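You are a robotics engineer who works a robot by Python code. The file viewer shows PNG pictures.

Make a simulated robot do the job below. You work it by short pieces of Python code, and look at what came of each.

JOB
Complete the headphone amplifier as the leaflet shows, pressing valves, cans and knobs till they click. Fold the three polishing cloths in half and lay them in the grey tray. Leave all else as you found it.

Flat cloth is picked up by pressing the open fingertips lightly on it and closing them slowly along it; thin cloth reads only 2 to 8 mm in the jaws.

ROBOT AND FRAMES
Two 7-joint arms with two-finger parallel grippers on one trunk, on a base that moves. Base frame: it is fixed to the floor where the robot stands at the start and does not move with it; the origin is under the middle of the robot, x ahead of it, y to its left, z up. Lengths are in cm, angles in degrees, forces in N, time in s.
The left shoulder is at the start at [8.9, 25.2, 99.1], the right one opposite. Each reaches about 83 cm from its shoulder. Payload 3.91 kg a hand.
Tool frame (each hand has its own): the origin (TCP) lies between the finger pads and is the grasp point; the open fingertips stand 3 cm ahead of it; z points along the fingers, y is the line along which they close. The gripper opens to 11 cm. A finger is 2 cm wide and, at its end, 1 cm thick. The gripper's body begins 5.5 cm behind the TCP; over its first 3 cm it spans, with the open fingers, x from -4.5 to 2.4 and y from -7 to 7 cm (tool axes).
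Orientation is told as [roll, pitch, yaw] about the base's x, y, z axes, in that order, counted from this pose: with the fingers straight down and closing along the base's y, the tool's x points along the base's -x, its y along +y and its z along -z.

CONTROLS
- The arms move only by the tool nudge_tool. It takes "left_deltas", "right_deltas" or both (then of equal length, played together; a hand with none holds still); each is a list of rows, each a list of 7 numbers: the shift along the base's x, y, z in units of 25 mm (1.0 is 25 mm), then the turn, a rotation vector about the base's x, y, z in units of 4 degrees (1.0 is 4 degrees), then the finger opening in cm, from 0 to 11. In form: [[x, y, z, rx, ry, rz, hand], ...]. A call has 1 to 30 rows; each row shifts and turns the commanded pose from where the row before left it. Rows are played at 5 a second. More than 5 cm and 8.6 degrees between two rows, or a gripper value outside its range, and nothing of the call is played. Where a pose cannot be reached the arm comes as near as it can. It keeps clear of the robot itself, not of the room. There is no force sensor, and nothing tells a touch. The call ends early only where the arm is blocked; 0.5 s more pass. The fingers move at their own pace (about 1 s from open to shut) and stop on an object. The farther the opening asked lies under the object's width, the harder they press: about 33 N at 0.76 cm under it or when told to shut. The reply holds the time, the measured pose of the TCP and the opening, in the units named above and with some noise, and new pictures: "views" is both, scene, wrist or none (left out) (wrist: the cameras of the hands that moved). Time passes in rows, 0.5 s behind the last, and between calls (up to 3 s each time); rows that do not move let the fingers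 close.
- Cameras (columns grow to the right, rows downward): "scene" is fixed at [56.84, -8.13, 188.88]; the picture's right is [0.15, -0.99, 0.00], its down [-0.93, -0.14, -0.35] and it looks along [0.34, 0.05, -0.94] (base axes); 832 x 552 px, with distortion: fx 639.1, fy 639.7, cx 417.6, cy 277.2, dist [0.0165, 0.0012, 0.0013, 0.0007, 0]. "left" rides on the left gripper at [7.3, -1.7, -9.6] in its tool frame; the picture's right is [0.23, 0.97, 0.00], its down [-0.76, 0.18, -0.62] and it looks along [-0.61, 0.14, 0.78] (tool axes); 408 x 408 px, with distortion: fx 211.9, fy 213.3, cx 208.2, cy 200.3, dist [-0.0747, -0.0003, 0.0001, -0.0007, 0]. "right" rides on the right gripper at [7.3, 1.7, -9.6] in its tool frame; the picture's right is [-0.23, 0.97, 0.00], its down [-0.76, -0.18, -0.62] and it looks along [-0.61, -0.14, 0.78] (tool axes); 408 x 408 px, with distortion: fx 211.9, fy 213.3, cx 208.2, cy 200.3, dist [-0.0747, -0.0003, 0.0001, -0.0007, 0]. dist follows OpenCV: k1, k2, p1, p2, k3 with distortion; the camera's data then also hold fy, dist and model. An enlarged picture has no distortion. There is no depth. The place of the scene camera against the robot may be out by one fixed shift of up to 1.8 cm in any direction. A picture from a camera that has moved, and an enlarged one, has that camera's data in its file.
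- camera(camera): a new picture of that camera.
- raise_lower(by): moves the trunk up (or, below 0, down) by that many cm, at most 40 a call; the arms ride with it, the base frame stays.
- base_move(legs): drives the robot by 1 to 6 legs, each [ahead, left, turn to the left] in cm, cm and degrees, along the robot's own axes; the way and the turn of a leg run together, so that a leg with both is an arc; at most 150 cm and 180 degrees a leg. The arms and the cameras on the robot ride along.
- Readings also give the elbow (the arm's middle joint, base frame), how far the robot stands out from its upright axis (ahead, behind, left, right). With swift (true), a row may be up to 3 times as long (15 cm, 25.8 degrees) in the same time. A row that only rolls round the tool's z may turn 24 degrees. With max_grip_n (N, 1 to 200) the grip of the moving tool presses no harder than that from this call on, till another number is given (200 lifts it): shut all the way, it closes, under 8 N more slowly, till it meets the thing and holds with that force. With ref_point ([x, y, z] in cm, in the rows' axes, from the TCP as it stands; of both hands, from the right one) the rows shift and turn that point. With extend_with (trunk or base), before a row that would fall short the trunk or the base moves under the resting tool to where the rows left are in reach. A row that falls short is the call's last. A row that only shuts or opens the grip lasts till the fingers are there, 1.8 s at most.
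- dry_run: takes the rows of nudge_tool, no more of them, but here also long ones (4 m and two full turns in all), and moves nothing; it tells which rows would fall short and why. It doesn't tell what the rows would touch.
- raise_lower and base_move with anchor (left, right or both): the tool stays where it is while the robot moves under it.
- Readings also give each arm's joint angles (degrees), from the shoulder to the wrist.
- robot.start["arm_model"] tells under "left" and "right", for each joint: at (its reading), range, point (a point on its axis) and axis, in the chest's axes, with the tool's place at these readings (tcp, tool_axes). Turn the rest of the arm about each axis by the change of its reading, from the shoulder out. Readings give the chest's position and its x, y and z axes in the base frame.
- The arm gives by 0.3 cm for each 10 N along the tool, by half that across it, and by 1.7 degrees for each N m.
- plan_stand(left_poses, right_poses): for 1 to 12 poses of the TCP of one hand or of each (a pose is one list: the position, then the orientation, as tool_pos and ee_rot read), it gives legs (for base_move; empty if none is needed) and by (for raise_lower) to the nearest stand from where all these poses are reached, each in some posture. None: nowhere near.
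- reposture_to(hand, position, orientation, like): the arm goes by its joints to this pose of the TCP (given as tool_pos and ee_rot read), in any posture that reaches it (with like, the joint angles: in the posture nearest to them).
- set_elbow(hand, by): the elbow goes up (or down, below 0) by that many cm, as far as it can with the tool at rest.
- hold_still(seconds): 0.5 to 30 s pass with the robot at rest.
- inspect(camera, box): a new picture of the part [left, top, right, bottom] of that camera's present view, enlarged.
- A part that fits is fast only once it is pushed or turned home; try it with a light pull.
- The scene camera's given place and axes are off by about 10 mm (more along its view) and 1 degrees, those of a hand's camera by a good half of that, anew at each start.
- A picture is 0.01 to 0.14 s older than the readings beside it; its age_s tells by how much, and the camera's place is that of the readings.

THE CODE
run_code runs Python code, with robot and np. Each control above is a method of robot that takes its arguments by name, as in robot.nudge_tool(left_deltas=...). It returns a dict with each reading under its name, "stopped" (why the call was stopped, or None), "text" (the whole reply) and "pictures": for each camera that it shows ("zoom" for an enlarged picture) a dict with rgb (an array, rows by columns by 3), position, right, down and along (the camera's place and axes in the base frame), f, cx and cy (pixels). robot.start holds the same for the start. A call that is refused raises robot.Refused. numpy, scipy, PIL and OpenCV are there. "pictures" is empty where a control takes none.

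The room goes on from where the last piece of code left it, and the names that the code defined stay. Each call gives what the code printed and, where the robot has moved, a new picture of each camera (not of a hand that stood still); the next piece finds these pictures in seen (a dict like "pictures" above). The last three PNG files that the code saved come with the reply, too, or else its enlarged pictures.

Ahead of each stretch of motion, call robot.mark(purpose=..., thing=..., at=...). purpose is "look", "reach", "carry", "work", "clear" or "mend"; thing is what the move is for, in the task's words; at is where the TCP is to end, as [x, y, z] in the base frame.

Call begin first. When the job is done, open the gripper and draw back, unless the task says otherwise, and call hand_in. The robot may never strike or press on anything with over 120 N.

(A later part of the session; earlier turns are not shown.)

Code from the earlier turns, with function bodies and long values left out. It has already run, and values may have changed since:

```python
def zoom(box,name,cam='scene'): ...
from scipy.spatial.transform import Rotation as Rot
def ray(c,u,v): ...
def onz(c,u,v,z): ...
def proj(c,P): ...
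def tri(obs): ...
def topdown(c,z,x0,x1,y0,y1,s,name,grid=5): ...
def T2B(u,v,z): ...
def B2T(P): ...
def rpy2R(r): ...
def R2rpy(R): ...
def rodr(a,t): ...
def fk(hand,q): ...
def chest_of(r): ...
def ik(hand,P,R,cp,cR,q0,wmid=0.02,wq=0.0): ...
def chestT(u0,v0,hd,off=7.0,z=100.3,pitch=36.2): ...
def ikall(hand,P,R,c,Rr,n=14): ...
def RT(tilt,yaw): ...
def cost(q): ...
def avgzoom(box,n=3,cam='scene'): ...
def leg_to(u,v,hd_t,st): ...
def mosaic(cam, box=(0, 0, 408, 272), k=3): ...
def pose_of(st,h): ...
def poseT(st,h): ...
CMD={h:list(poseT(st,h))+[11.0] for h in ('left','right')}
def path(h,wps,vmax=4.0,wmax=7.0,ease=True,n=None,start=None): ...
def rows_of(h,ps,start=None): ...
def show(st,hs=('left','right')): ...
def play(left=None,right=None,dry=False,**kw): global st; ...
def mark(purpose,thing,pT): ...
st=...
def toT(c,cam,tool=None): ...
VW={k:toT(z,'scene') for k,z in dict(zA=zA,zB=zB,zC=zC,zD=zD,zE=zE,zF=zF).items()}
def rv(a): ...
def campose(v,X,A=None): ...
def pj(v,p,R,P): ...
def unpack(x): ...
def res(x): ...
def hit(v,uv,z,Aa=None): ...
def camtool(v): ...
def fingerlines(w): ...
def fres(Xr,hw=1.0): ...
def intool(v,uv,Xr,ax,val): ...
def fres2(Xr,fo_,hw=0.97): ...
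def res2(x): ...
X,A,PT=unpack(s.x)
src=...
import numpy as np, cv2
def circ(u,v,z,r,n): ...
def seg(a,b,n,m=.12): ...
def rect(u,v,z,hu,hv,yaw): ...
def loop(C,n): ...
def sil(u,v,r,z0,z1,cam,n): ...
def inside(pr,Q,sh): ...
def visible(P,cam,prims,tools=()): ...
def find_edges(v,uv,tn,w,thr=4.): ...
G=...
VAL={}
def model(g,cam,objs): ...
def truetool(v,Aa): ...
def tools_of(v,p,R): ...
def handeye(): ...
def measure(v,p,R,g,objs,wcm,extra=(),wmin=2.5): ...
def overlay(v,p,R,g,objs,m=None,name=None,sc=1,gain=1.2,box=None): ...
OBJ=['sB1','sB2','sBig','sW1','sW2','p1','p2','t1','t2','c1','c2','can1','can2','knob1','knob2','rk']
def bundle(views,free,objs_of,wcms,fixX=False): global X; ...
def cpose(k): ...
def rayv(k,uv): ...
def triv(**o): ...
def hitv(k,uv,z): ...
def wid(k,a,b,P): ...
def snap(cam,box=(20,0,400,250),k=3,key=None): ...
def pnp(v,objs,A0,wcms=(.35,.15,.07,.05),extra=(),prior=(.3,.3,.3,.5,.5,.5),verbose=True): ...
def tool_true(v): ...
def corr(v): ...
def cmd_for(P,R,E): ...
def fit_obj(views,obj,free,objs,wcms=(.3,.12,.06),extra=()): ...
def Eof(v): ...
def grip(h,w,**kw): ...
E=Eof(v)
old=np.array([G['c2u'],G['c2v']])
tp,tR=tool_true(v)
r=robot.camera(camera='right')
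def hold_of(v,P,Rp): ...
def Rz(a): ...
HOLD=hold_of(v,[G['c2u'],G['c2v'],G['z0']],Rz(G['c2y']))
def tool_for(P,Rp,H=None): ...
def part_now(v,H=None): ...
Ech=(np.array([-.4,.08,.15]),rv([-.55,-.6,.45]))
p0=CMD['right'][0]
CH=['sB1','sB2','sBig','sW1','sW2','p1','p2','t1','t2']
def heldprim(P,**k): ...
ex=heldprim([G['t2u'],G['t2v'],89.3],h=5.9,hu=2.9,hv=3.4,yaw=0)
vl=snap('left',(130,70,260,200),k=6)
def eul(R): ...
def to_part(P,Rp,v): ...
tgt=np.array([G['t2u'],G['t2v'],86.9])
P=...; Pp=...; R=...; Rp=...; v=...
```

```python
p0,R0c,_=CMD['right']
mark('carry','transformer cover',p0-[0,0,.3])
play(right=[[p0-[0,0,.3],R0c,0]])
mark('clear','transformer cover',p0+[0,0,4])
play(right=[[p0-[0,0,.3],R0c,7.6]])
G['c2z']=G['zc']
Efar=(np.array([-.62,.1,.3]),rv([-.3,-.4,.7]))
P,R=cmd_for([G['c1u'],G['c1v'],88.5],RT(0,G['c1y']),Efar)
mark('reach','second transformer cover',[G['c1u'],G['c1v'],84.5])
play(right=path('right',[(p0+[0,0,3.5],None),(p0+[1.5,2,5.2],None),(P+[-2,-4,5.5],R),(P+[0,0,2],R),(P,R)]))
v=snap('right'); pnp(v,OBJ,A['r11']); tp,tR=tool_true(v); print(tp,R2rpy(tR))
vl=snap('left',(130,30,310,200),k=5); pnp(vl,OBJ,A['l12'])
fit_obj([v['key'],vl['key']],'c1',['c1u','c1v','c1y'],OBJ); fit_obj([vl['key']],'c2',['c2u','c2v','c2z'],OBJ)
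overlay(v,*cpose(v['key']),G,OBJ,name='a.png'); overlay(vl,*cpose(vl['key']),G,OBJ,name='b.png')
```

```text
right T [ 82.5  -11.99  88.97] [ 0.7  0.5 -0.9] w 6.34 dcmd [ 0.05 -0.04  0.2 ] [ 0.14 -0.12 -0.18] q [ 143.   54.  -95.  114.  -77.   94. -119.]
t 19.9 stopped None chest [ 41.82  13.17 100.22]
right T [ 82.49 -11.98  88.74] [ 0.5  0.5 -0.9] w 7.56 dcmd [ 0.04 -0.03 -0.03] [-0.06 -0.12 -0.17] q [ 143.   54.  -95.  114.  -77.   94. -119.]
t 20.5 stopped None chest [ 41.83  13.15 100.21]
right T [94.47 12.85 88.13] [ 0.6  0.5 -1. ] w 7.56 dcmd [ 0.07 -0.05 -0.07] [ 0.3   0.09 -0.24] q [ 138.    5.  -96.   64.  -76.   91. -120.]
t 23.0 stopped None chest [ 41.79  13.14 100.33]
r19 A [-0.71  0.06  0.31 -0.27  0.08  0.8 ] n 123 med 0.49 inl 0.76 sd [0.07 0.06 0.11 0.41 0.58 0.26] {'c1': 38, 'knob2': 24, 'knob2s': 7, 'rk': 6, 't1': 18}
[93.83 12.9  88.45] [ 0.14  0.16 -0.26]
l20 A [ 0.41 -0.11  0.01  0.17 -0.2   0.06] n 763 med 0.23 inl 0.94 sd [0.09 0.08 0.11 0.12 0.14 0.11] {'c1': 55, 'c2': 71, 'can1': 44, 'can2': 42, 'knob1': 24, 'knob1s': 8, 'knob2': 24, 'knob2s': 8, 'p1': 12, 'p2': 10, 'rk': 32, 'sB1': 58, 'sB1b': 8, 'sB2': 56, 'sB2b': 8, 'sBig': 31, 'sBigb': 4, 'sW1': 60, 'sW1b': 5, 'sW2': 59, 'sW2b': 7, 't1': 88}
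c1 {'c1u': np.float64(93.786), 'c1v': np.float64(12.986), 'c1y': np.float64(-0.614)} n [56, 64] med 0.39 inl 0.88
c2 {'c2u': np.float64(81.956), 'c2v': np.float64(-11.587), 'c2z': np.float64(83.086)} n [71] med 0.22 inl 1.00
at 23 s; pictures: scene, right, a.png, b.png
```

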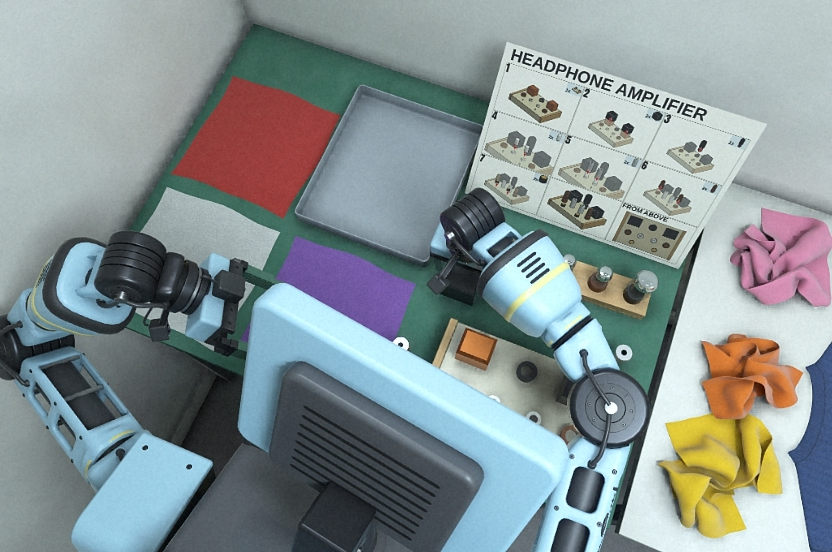

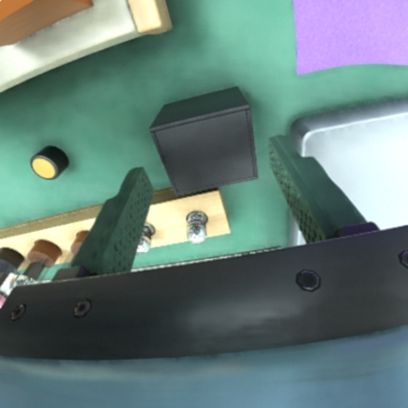

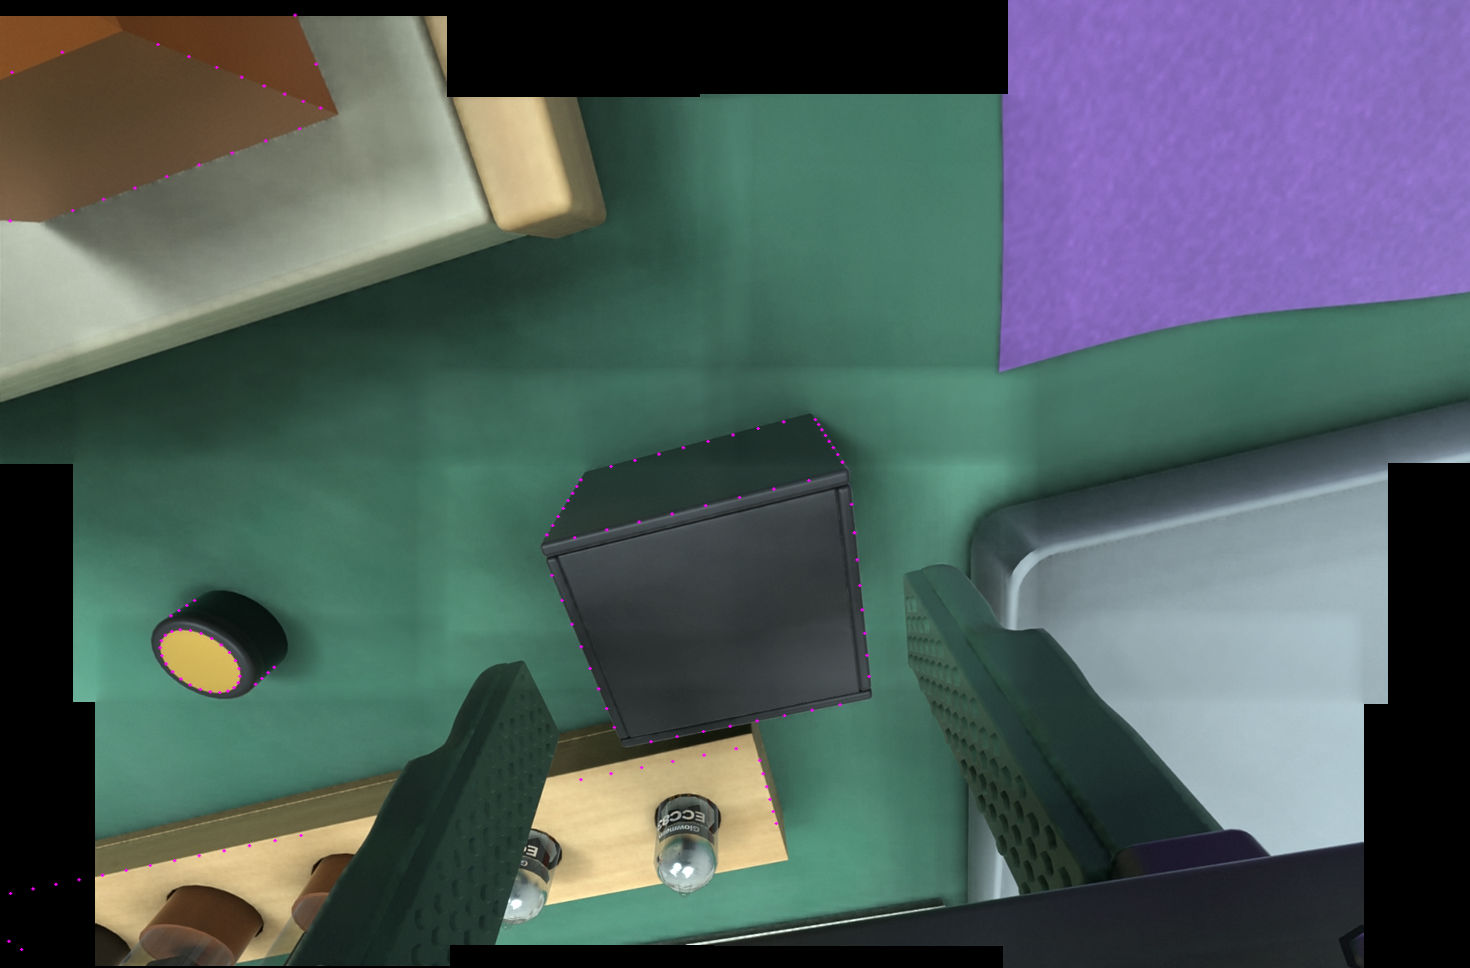

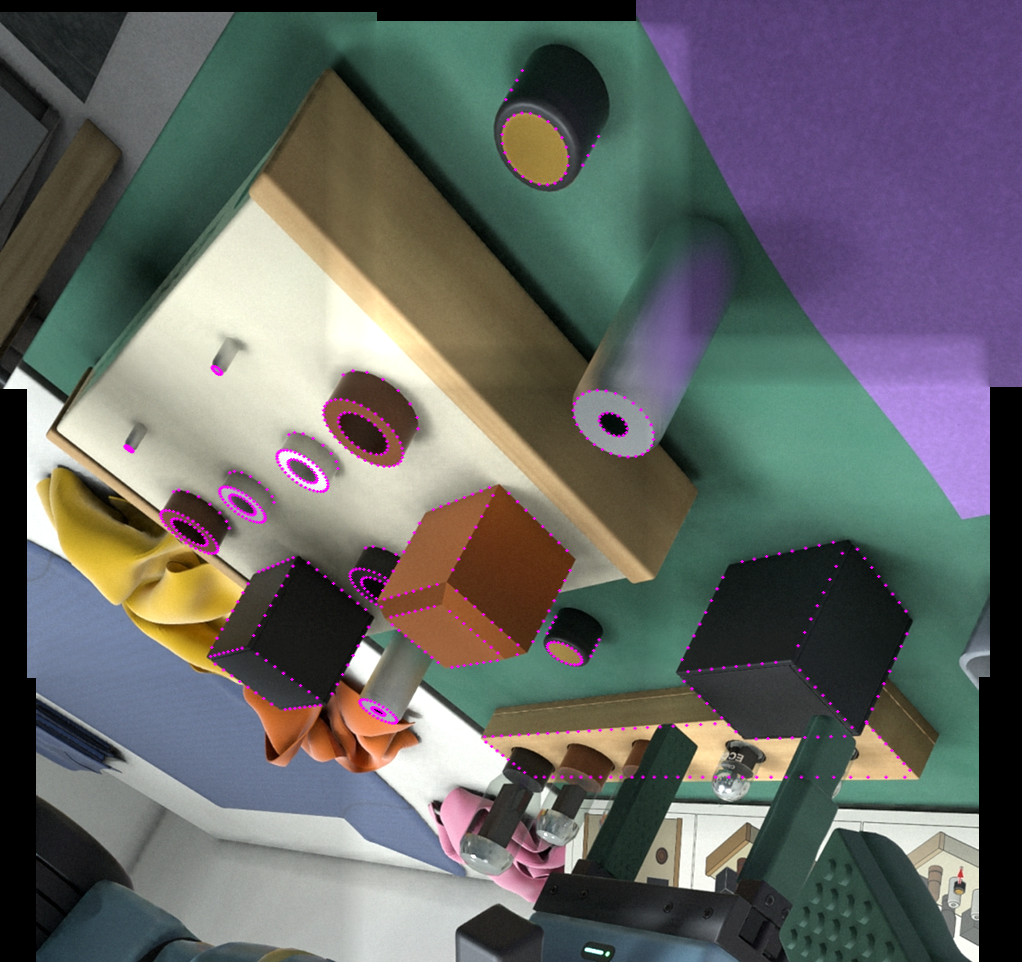

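```python
G['rky']=1.3; fit_obj(['tA','tB','r1','r11','r19','l20','l1'],'rk',['rku','rkv','rky','rkhu','rkhv','rkh'],[o for o in OBJ if o!='c2'],wcms=(.3,.15,.08))
P,R=cmd_for([G['c1u'],G['c1v'],84.55],RT(0,G['c1y']),Eof(v))
mark('reach','second transformer cover',[G['c1u'],G['c1v'],84.5])
play(right=path('right',[(P,R)],vmax=2.5)+[[P,R,0]],max_grip_n=25)
v0=v; v=snap('right'); pnp(v,[o for o in OBJ if o!='c1'],A[v0['key']],extra=heldprim([G['c1u'],G['c1v'],G['z0']],h=5.9,hu=2.9,hv=3.4,yaw=0),prior=(.08,.08,.08,.15,.15,.15)); fit_obj([v['key']],'c1',['c1u','c1v','c1y'],OBJ); print(tool_true(v)[0])
HOLD=hold_of(v,[G['c1u'],G['c1v'],G['z0']],Rz(G['c1y'])); print(HOLD[0],eul(HOLD[1]))
overlay(v,*cpose(v['key']),G,OBJ,name='c.png')
if 6.1<st['right_gripper_width']<6.6 and np.abs(HOLD[0][:2]).max()<.3:
    Ech=(np.array([-.48,.08,.22]),rv([-.3,-.4,.55]))
    tgt=np.array([G['t1u'],G['t1v'],89.2]); P,R=cmd_for(*tool_for(tgt,Rz(G['yaw'])),Ech); p0=CMD['right'][0]
    mark('carry','second transformer cover',P-[0,0,6.2])
    play(right=path('right',[(p0+[0,0,3],None),(p0+[-1.5,-1,9],None),(p0+[-5,-3,12],R),(P+[1,.6,1],R),(P,R)]))
    v=snap('right'); ex=heldprim(tgt,h=5.9,hu=2.9,hv=3.4,yaw=0)
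    pnp(v,CH+['c2','can1'],A['r15']*[1,.3,1,1,1,1],extra=ex); Pp,Rp=part_now(v); print(Pp,eul(Rp))
    G.update(c1u=Pp[0],c1v=Pp[1],c1z=Pp[2],c1y=eul(Rp)[2]); fit_obj([v['key']],'c1',['c1u','c1v','c1y','c1z'],OBJ); print(tgt)
    overlay(v,*cpose(v['key']),G,OBJ,name='a.png')
```

```text
rk {'rku': np.float64(102.237), 'rkv': np.float64(-2.96), 'rky': np.float64(1.076), 'rkhu': np.float64(2.95), 'rkhv': np.float64(15.784), 'rkh': np.float64(2.533)} n [38, 36, 32, 21, 22, 57, 51] med 0.20 inl 0.92
right T [94.41 12.91 84.29] [ 0.   0.2 -0.9] w 6.34 dcmd [ 0.05 -0.08 -0.01] [-0.16 -0.04  0.23] q [ 135.    6.  -98.   66.  -79.   88. -119.]
t 24.8 stopped None chest [ 41.79  13.15 100.33]
r21 A [-0.72  0.05  0.32 -0.24 -0.    0.87] n 32 med 0.12 inl 1.00 sd [0.19 0.18 0.35 1.03 1.38 0.76] {'knob2': 13, 'knob2s': 7, 'rk': 7, 't1': 5}
c1 {'c1u': np.float64(93.753), 'c1v': np.float64(12.971), 'c1y': np.float64(-0.614)} n [44] med 0.49 inl 0.86
[93.73 12.94 84.63]
[0.   0.07 6.31] [-179.66   -0.21 -179.55]
right T [82.65  6.33 95.3 ] [-0.3  0.3 -0.9] w 6.34 dcmd [ 0.   -0.07  0.01] [-0.25  0.11 -0.24] q [ 148.   24.  -90.  100.  -69.   95. -102.]
t 26.7 stopped None chest [ 41.81  13.16 100.29]
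r22 A [-0.48 -0.05  0.15 -0.33 -0.16  0.75] n 388 med 0.18 inl 0.97 sd [0.11 0.05 0.05 0.2  0.54 0.08] {'c2': 47, 'can1': 44, 'sB1': 56, 'sB2': 16, 'sB2b': 7, 'sBig': 46, 'sBigb': 6, 'sW1': 60, 'sW1b': 6, 'sW2': 60, 'sW2b': 7, 't1': 21}
[82.22  6.26 89.14] [-0.43 -0.07 -0.68]
c1 {'c1u': np.float64(82.226), 'c1v': np.float64(6.297), 'c1y': np.float64(-0.34), 'c1z': np.float64(89.138)} n [44] med 0.54 inl 0.89
[82.18  6.51 89.2 ]
at 27 s; pictures: scene, right, c.png, a.png
```

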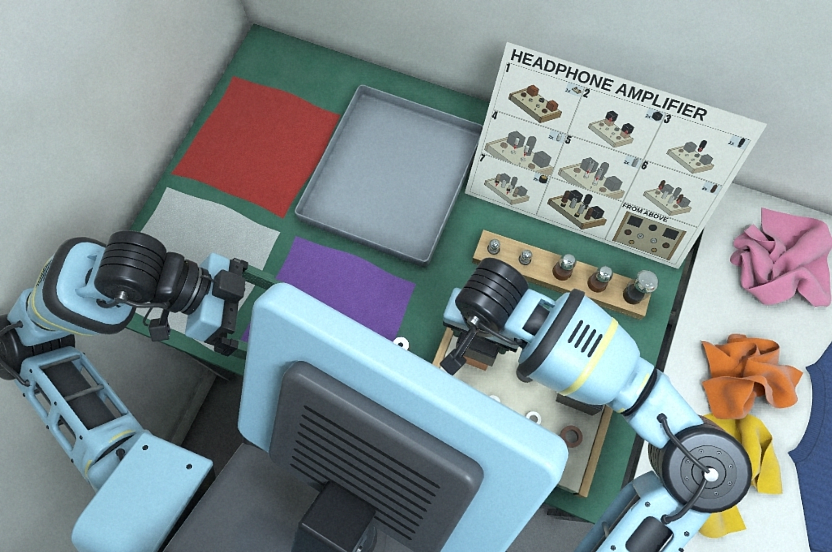

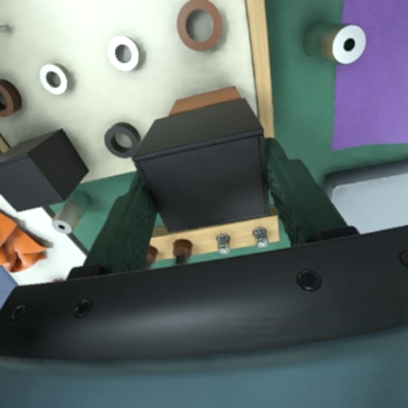

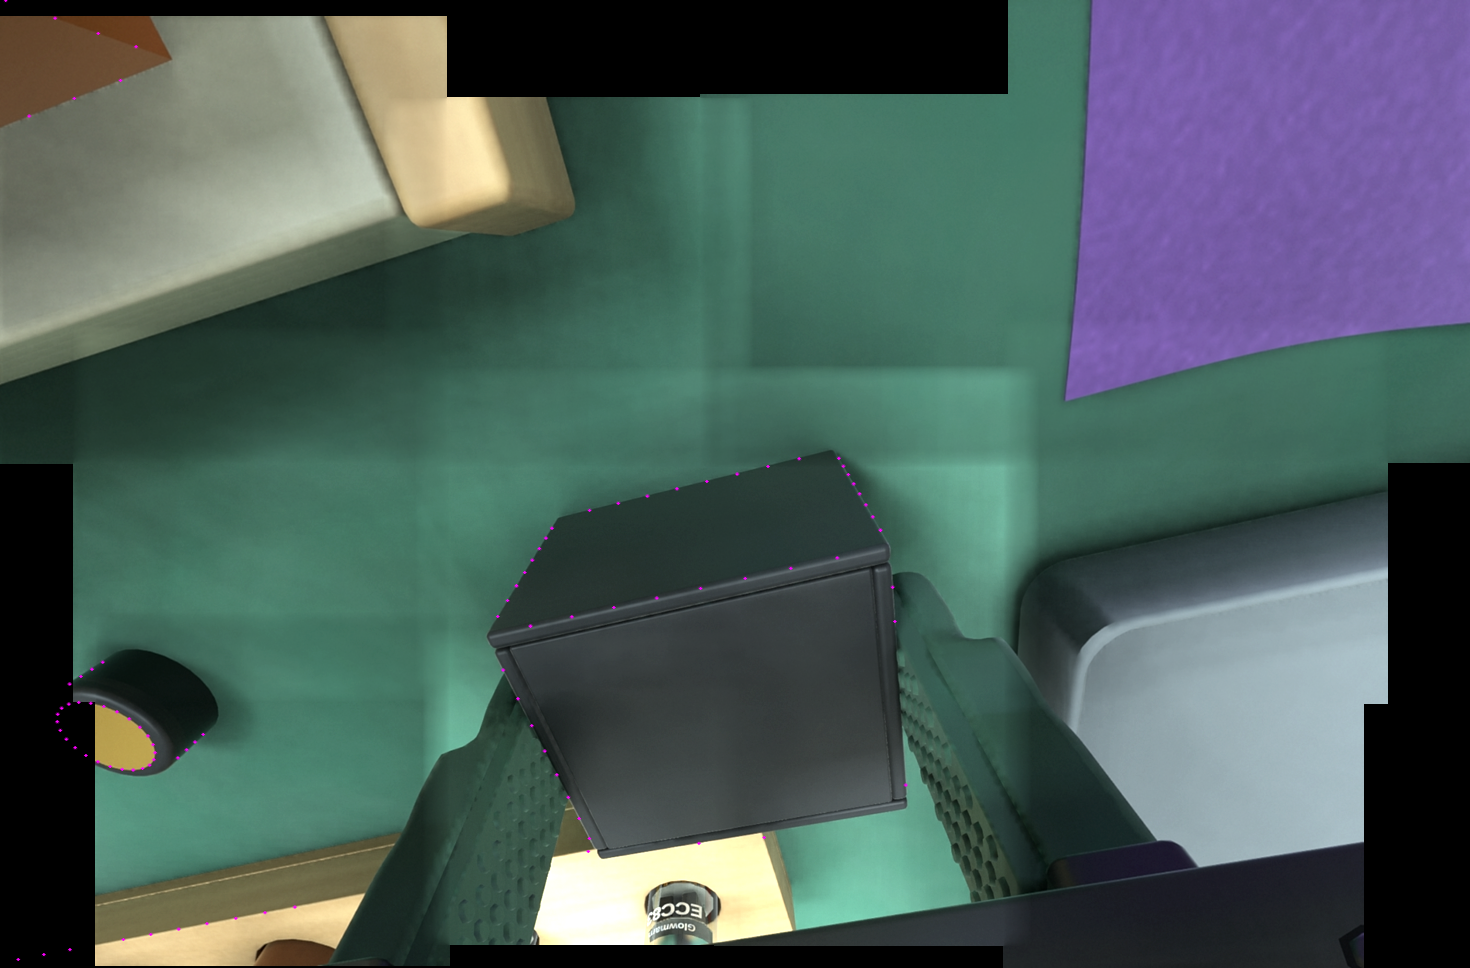

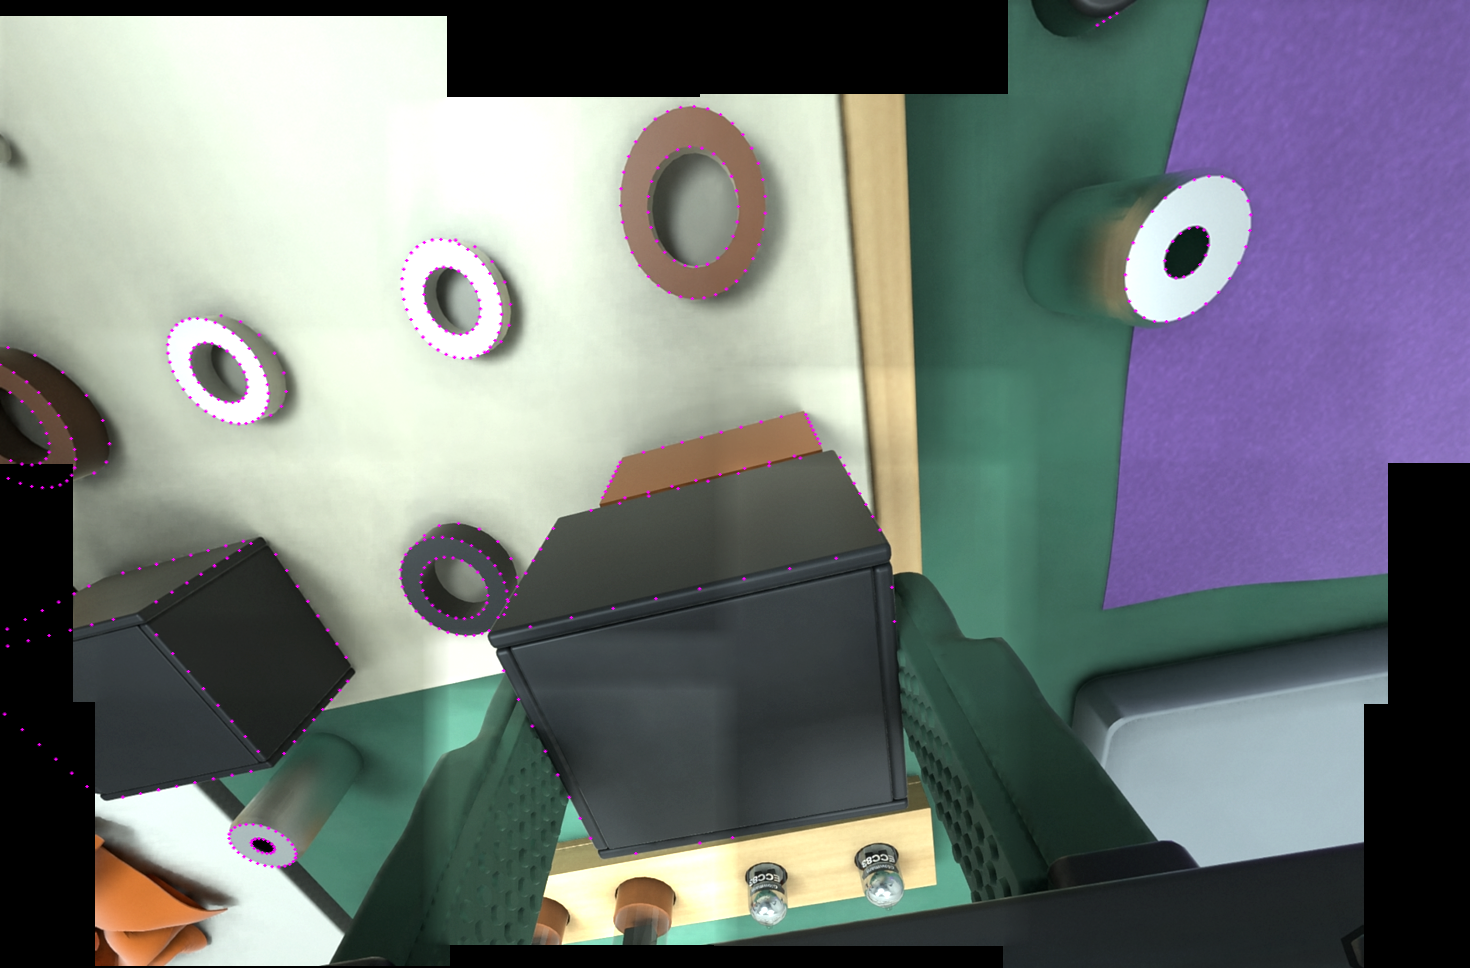

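```python
print('leaflet',[hit(VW['S0'],uv,G['z0']) for uv in [(466,193),(681,268)]])
tgt=np.array([G['t1u'],G['t1v']-.02,86.9]); P,R=to_part(tgt,Rz(G['yaw']),v)
mark('carry','second transformer cover',P-[0,0,3.9])
play(right=path('right',[(P+[0,0,1.6],R),(P,R)],vmax=1.0))
d=poseT(st,'right')[0]-P
if abs(d[2])<.15:
    P=P-[0,0,86.9-G['zc']+.2]; play(right=path('right',[(P,R)],vmax=1.3))
    d=poseT(st,'right')[0]-P
    if d[2]<.4:
        mark('clear','second transformer cover',P+[0,0,4]); grip('right',7.4); G.update(c1u=G['t1u'],c1v=G['t1v'],c1z=G['zc'],c1y=G['yaw'])
        Erk=(np.array([-.75,.3,.35]),rv([-.3,-.2,.7])); p0=P
        P,R=cmd_for([G['bigu'],G['bigv'],93],RT(8,0),Erk)
        mark('reach','big black valve',[G['bigu'],G['bigv'],85.8])
        play(right=path('right',[(p0+[0,0,4],None),(p0+[2,-2,6],None),(P+[-3,2,2.5],R,5.8),(P,R,5.6)]))
        OBJ=[o for o in OBJ if o not in('t1','t2')]; CH=[o for o in CH if o not in('t1','t2')]+['c1','c2']
        v=snap('right'); pnp(v,OBJ,[-.75,.3,.35,-.2,0,.8]); print(tool_true(v)[0],R2rpy(tool_true(v)[1]))
        vl=snap('left',(130,30,310,200),k=5); pnp(vl,OBJ,A['l12']); fit_obj([vl['key']],'c1',['c1u','c1v','c1z'],OBJ)
        overlay(v,*cpose(v['key']),G,OBJ,name='a.png'); overlay(vl,*cpose(vl['key']),G,OBJ,name='b.png')
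```

```text
leaflet [array([112.03,  18.7 ,  78.31]), array([111.86, -23.27,  78.31])]
right T [82.68  6.59 93.  ] [ 0.1  0.5 -0.4] w 6.34 dcmd [ 0.07  0.   -0.05] [-0.28  0.23  0.13] q [ 145.   24.  -91.  101.  -71.   93. -102.]
t 27.7 stopped None chest [ 41.81  13.15 100.29]
right T [82.69  6.62 89.13] [ 0.1  0.4 -0.4] w 6.34 dcmd [0.08 0.02 0.13] [-0.28  0.13  0.13] q [ 142.   24.  -94.  103.  -75.   89. -101.]
t 28.9 stopped None chest [ 41.79  13.15 100.37]
right T [82.7   6.57 88.96] [ 0.2  0.4 -0.4] w 7.42 dcmd [ 0.08 -0.03 -0.04] [-0.18  0.13  0.13] q [ 142.   25.  -94.  104.  -75.   89. -101.]
t 29.6 stopped None chest [ 41.78  13.16 100.36]
right T [103.39 -16.18  92.57] [ 0.1 -7.6 -0.7] w 5.64 dcmd [ 0.02 -0.08 -0.08] [-0.2   0.2   0.01] q [ 141.   32.  -95.   58.  -84.   92. -153.]
t 32.5 stopped None chest [ 41.79  13.18 100.29]
r23 A [-0.76  0.64  0.22 -0.05  0.06  0.72] n 42 med 0.06 inl 0.95 sd [0.78 0.56 0.7  2.   4.54 0.62] {'rk': 40}
[102.69 -15.52  92.83] [-0.08 -7.93 -0.04]
l24 A [ 0.4  -0.11 -0.02  0.13 -0.21  0.06] n 683 med 0.22 inl 0.89 sd [0.09 0.11 0.15 0.14 0.13 0.11] {'c1': 29, 'c2': 64, 'can1': 44, 'can2': 40, 'knob1': 24, 'knob1s': 7, 'knob2': 24, 'knob2s': 4, 'p1': 12, 'p2': 11, 'rk': 62, 'sB1': 58, 'sB1b': 8, 'sB2': 57, 'sB2b': 8, 'sBig': 23, 'sBigb': 3, 'sW1': 60, 'sW1b': 5, 'sW2': 60, 'sW2b': 4}
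c1 {'c1u': np.float64(82.218), 'c1v': np.float64(6.604), 'c1z': np.float64(83.081)} n [72] med 0.41 inl 0.81
at 33 s; pictures: scene, right, a.png, b.png
```

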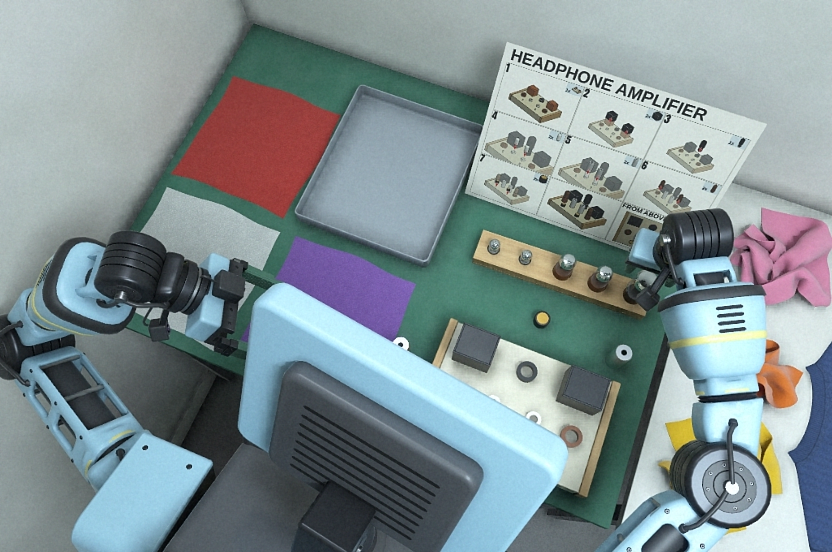

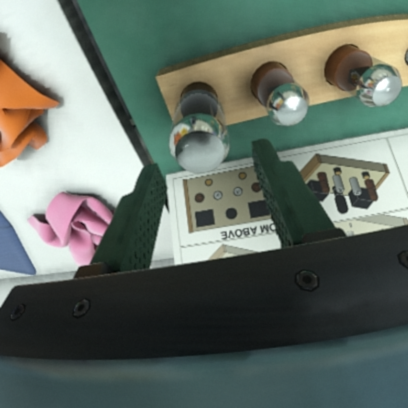

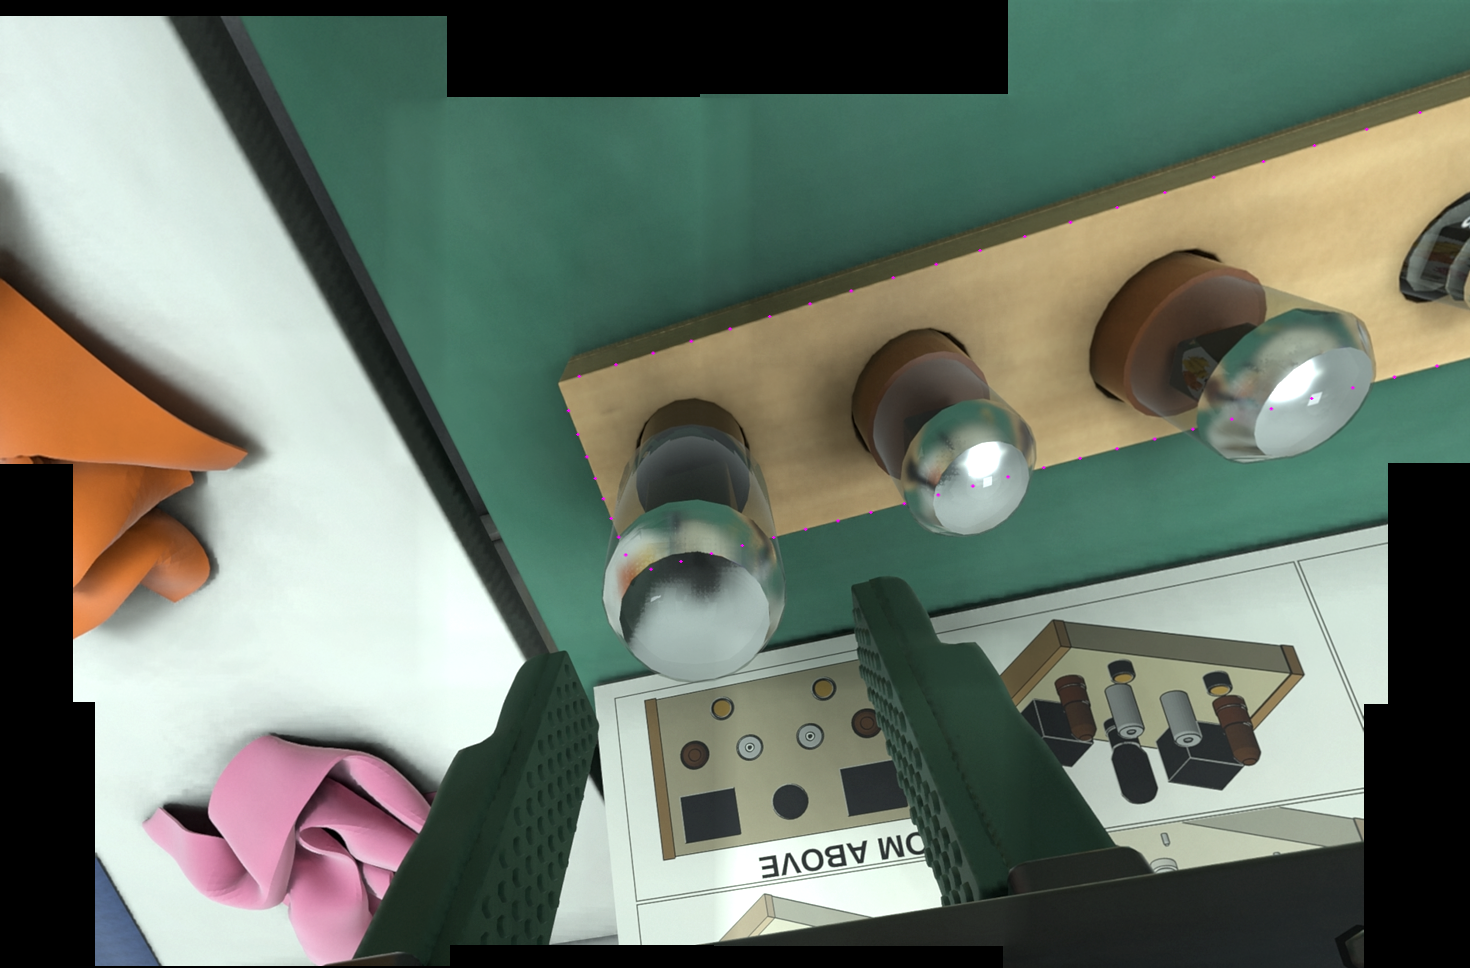

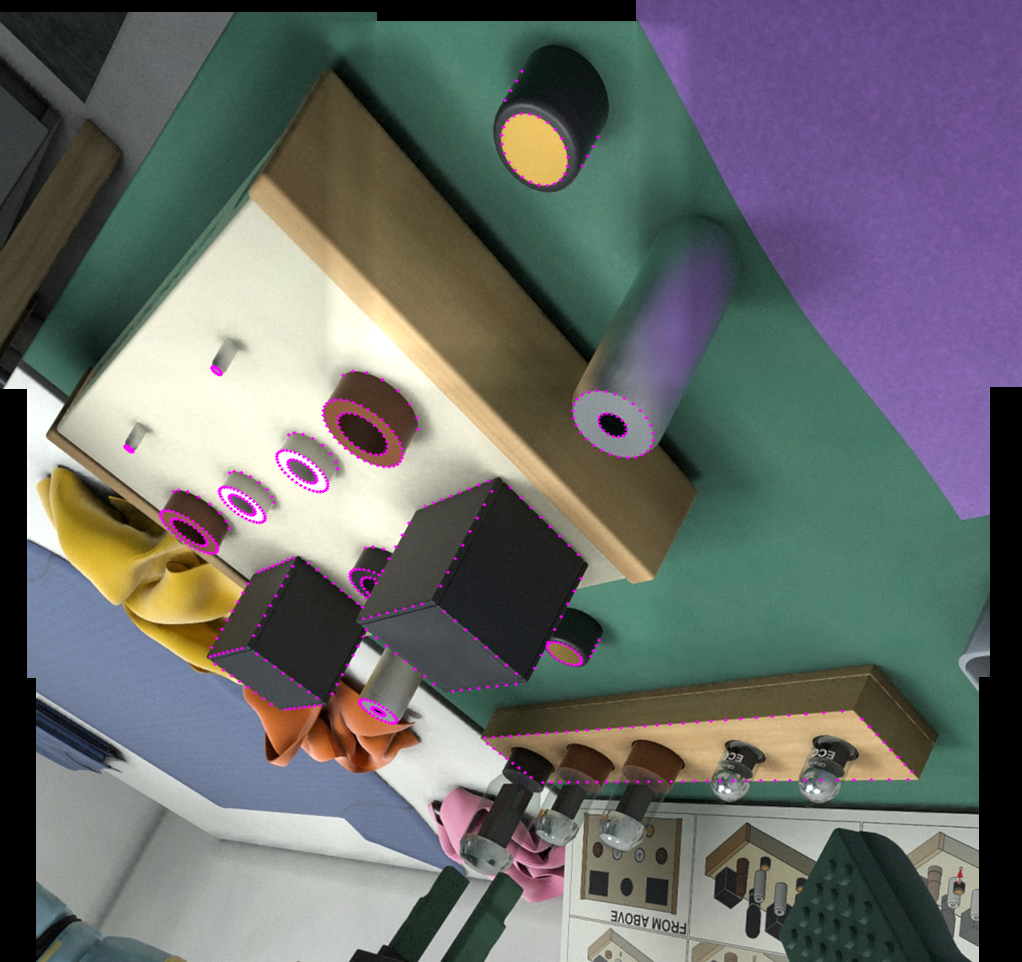

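```python
def lean(g,n,C):
    a,b,z=g.get(n+'a',0),g.get(n+'b',0),g[n+'z']; Rl=rv([-b,a,0]); o=np.array([g[n+'u'],g[n+'v'],z])
    return [((P-o)@Rl.T+o,T@Rl.T) for P,T in C]
def octal(g,n,cam):
    k='K' if n=='big' else 'N'; u,v,z=g[n+'u'],g[n+'v'],g[n+'z']; rb=g['rb']
    C=[circ(u,v,z,rb,32),circ(u,v,z-g['hb'],rb,32),circ(u,v,z+g[k+'h'],g[k+'rt'],28),circ(u,v,z+g[k+'hd'],g[k+'rg'],28)]+sil(u,v,rb,z-g['hb'],z,cam,8)
    Pr=[dict(u=u,v=v,r=rb-.06,z0=z-g['hb'],z1=z-.03),dict(u=u,v=v,r=g[k+'rg']-.12,z0=z+g[k+'hd'],z1=z+g[k+'hd']+.6),dict(u=u,v=v,r=g[k+'rt']-.05,z0=z+g[k+'hd'],z1=z+g[k+'h']-.04),dict(u=u,v=v,r=g[k+'rt']*.75,z0=z+.8,z1=z+g[k+'hd'])]
    return lean(g,n,C),Pr
for n in ('big','bv1','bv2'): VAL[n]=octal; G[n+'z']=82.41; G[n+'a']=.01; G[n+'b']=.01
G.update(rb=1.6,hb=2.5,Kh=6.56,Krt=1.42,Khd=5.4,Krg=1.92,Nh=4.27,Nrt=.98,Nhd=3.1,Nrg=1.42)
OV=['rk','big','bv1','bv2']
vs=['tB','r1v','l1v','r23','l24','r11']
for it in range(2):
    fit_obj(vs,'bv1',['bv1u','bv1v','bv1z','bv1a','bv1b','Nh','Nrt','Nhd','Nrg','rb'],OV,wcms=(.2,.1,.06))
    fit_obj(vs,'bv2',['bv2u','bv2v','bv2z','bv2a','bv2b'],OV,wcms=(.2,.1,.06))
    fit_obj(vs,'big',['bigu','bigv','bigz','biga','bigb','Kh','Krt','Khd','Krg'],OV,wcms=(.2,.1,.06))
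    pnp(v,OV,A['r23'],wcms=(.1,.06)); print(tool_true(v)[0],R2rpy(tool_true(v)[1]))
overlay(v,*cpose(v['key']),G,OV,name='a.png',box=(500,150,1470,720)); overlay(VW['tB'],*cpose('tB'),G,OV,name='b.png'); overlay(VW['r1v'],*cpose('r1v'),G,OV,name='c.png')
```

```text
bv1 {'bv1u': np.float64(102.25), 'bv1v': np.float64(-2.981), 'bv1z': np.float64(82.538), 'bv1a': np.float64(-0.11), 'bv1b': np.float64(-0.207), 'Nh': np.float64(4.314), 'Nrt': np.float64(0.99), 'Nhd': np.float64(2.972), 'Nrg': np.float64(1.396), 'rb': np.float64(1.575)} n [80, 0, 86, 81, 87, 22] med 0.42 inl 0.83
bv2 {'bv2u': np.float64(102.366), 'bv2v': np.float64(-9.385), 'bv2z': np.float64(82.553), 'bv2a': np.float64(-0.118), 'bv2b': np.float64(-0.15)} n [79, 1, 86, 68, 88, 0] med 0.42 inl 0.82
big {'bigu': np.float64(102.486), 'bigv': np.float64(-15.793), 'bigz': np.float64(82.548), 'biga': np.float64(-0.012), 'bigb': np.float64(-0.075), 'Kh': np.float64(6.684), 'Krt': np.float64(1.533), 'Khd': np.float64(5.352), 'Krg': np.float64(1.941)} n [81, 3, 79, 75, 84, 14] med 0.52 inl 0.74
r23 A [-0.73  0.62  0.24  0.01  0.17  0.76] n 267 med 0.32 inl 0.86 sd [0.06 0.06 0.07 0.33 0.33 0.21] {'big': 57, 'bv1': 68, 'bv2': 65, 'rk': 39}
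[102.72 -15.53  92.84] [-0.03 -7.82 -0.01]
bv1 {'bv1u': np.float64(102.249), 'bv1v': np.float64(-2.978), 'bv1z': np.float64(82.542), 'bv1a': np.float64(-0.016), 'bv1b': np.float64(-0.17), 'Nh': np.float64(4.315), 'Nrt': np.float64(0.991), 'Nhd': np.float64(2.971), 'Nrg': np.float64(1.394), 'rb': np.float64(1.575)} n [80, 1, 85, 82, 87, 23] med 0.31 inl 0.87
bv2 {'bv2u': np.float64(102.37), 'bv2v': np.float64(-9.386), 'bv2z': np.float64(82.552), 'bv2a': np.float64(-0.045), 'bv2b': np.float64(-0.143)} n [79, 1, 86, 69, 88, 0] med 0.32 inl 0.84
big {'bigu': np.float64(102.489), 'bigv': np.float64(-15.794), 'bigz': np.float64(82.547), 'biga': np.float64(-0.04), 'bigb': np.float64(-0.029), 'Kh': np.float64(6.702), 'Krt': np.float64(1.532), 'Khd': np.float64(5.35), 'Krg': np.float64(1.928)} n [80, 3, 80, 75, 85, 14] med 0.45 inl 0.77
r23 A [-0.72  0.63  0.25  0.    0.24  0.76] n 265 med 0.28 inl 0.88 sd [0.06 0.05 0.07 0.33 0.33 0.21] {'big': 58, 'bv1': 71, 'bv2': 65, 'rk': 39}
[102.73 -15.53  92.85] [-0.03 -7.75 -0.01]
at 33 s; pictures: a.png, b.png, c.png
```

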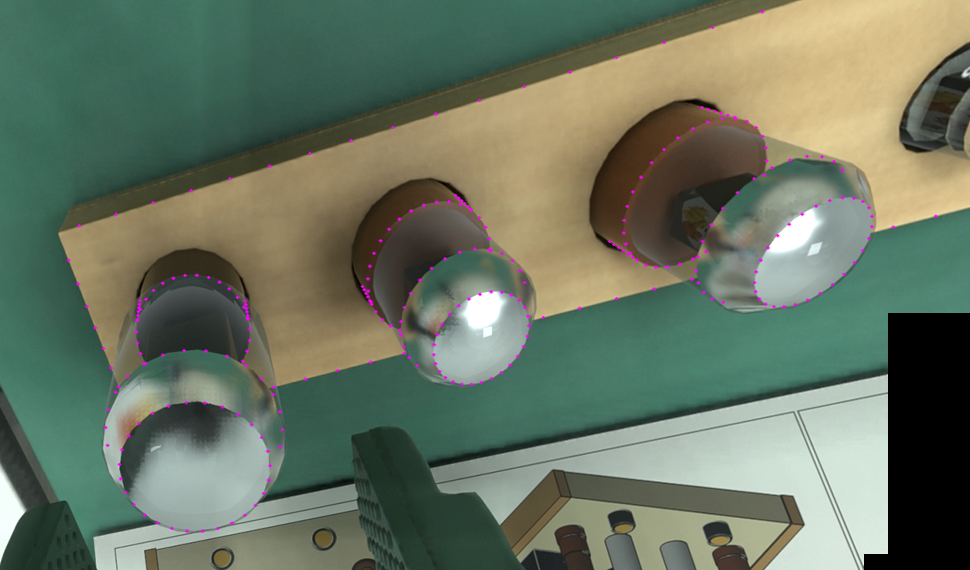

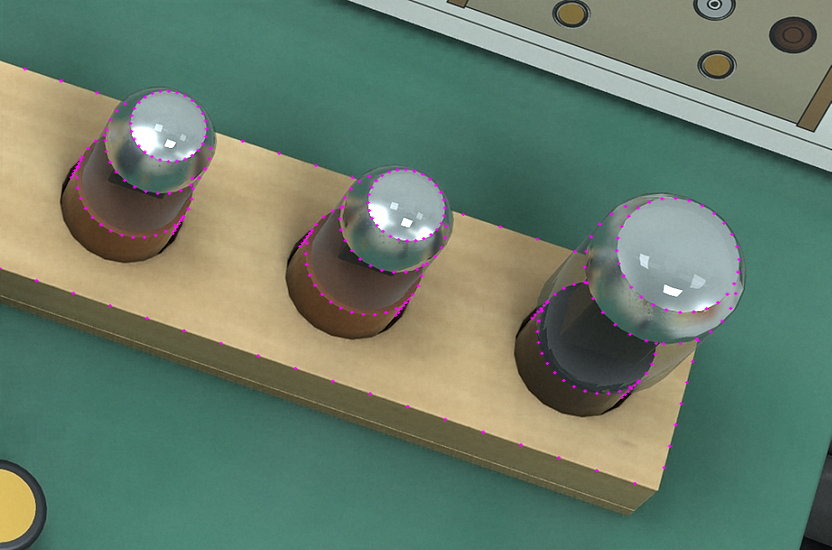

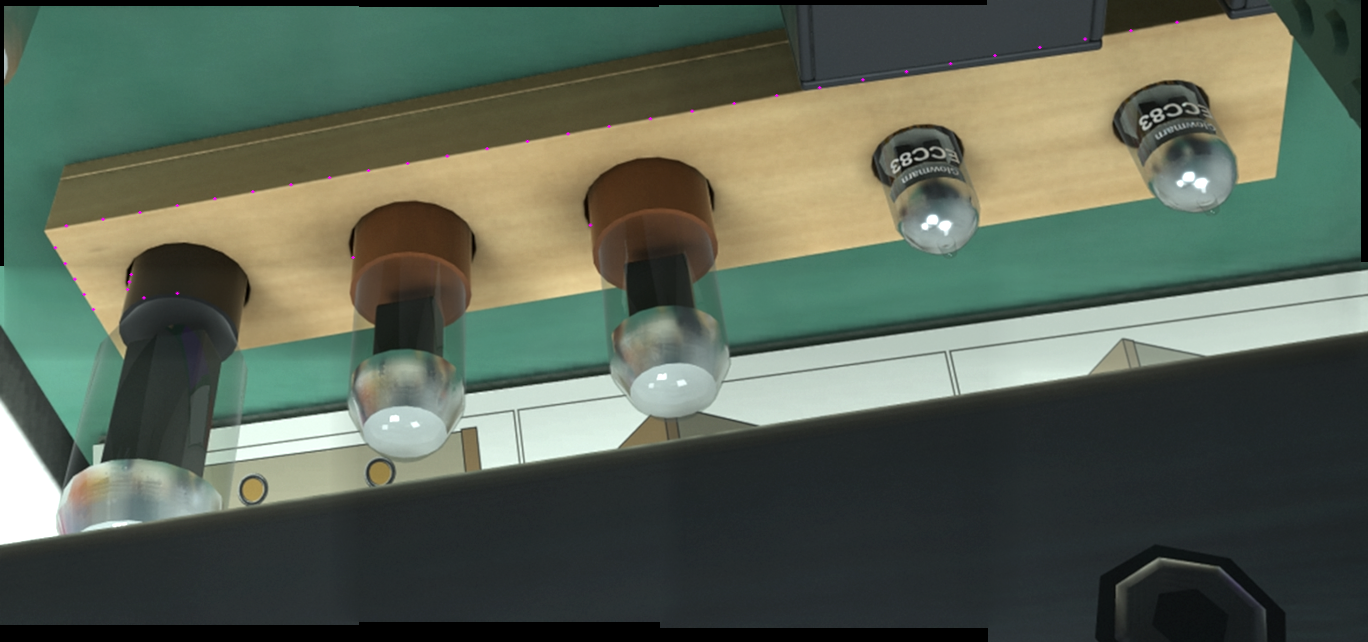

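```python
src=src.replace("(x<2.3)&(y<7.2)&(z<-4.3)","(x<2.3)&(y<7.2)&(z<-5.0)"); exec(src)
P,R=cmd_for([G['bigu'],G['bigv'],86.3],RT(8,0),Eof(v))
mark('reach','big black valve',[G['bigu'],G['bigv'],86.3])
play(right=path('right',[(P+[0,0,4],R),(P,R)],vmax=2.5))
v0=v; v=snap('right'); pnp(v,OV,A[v0['key']],wcms=(.2,.1,.06)); tp,tR=tool_true(v); print(tp,R2rpy(tR))
overlay(v,*cpose(v['key']),G,OV,name='a.png')
if np.abs(tp[:2]-[G['bigu'],G['bigv']]).max()<.15:
    grip('right',0,max_grip_n=30)
    v0=v; v=snap('right'); pnp(v,['rk','bv1','bv2'],A[v0['key']],wcms=(.1,.06),extra=heldprim([G['bigu'],G['bigv'],80],h=9.4,r=2.1),prior=(.05,.05,.05,.1,.1,.1))
    fit_obj([v['key']],'big',['bigu','bigv','biga','bigb'],OV,wcms=(.15,.06)); print(tool_true(v)[0])
    overlay(v,*cpose(v['key']),G,OV,name='b.png',box=(400,250,1100,900))
```

```text
right T [103.18 -16.47  86.04] [ 0.2 -8.1 -0.7] w 5.64 dcmd [ 0.05 -0.11 -0.06] [-0.13 -0.05  0.02] q [ 135.   35.  -96.   64.  -87.   85. -150.]
t 33.8 stopped None chest [ 41.78  13.18 100.29]
r25 A [-0.71  0.66  0.39  0.04  0.28  0.75] n 182 med 0.34 inl 0.88 sd [0.04 0.03 0.05 0.27 0.38 0.25] {'big': 51, 'bv1': 20, 'bv2': 61, 'rk': 28}
[102.5  -15.8   86.44] [ 0.12 -8.17 -0.07]
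right T [103.18 -16.45  86.04] [ 0.2 -8.1 -0.7] w 3.89 dcmd [ 0.05 -0.09 -0.06] [-0.13 -0.05  0.02] q [ 135.   35.  -96.   64.  -87.   85. -150.]
t 34.7 stopped None chest [ 41.79  13.18 100.28]
r26 A [-0.71  0.66  0.36  0.03  0.26  0.73] n 129 med 0.29 inl 0.89 sd [0.06 0.04 0.07 0.33 0.46 0.28] {'bv1': 23, 'bv2': 66, 'rk': 26}
big {'bigu': np.float64(102.59), 'bigv': np.float64(-15.815), 'biga': np.float64(-0.817), 'bigb': np.float64(0.737)} n [58] med 0.88 inl 0.53
[102.51 -15.77  86.41]
at 35 s; pictures: scene, right, a.png, b.png
```

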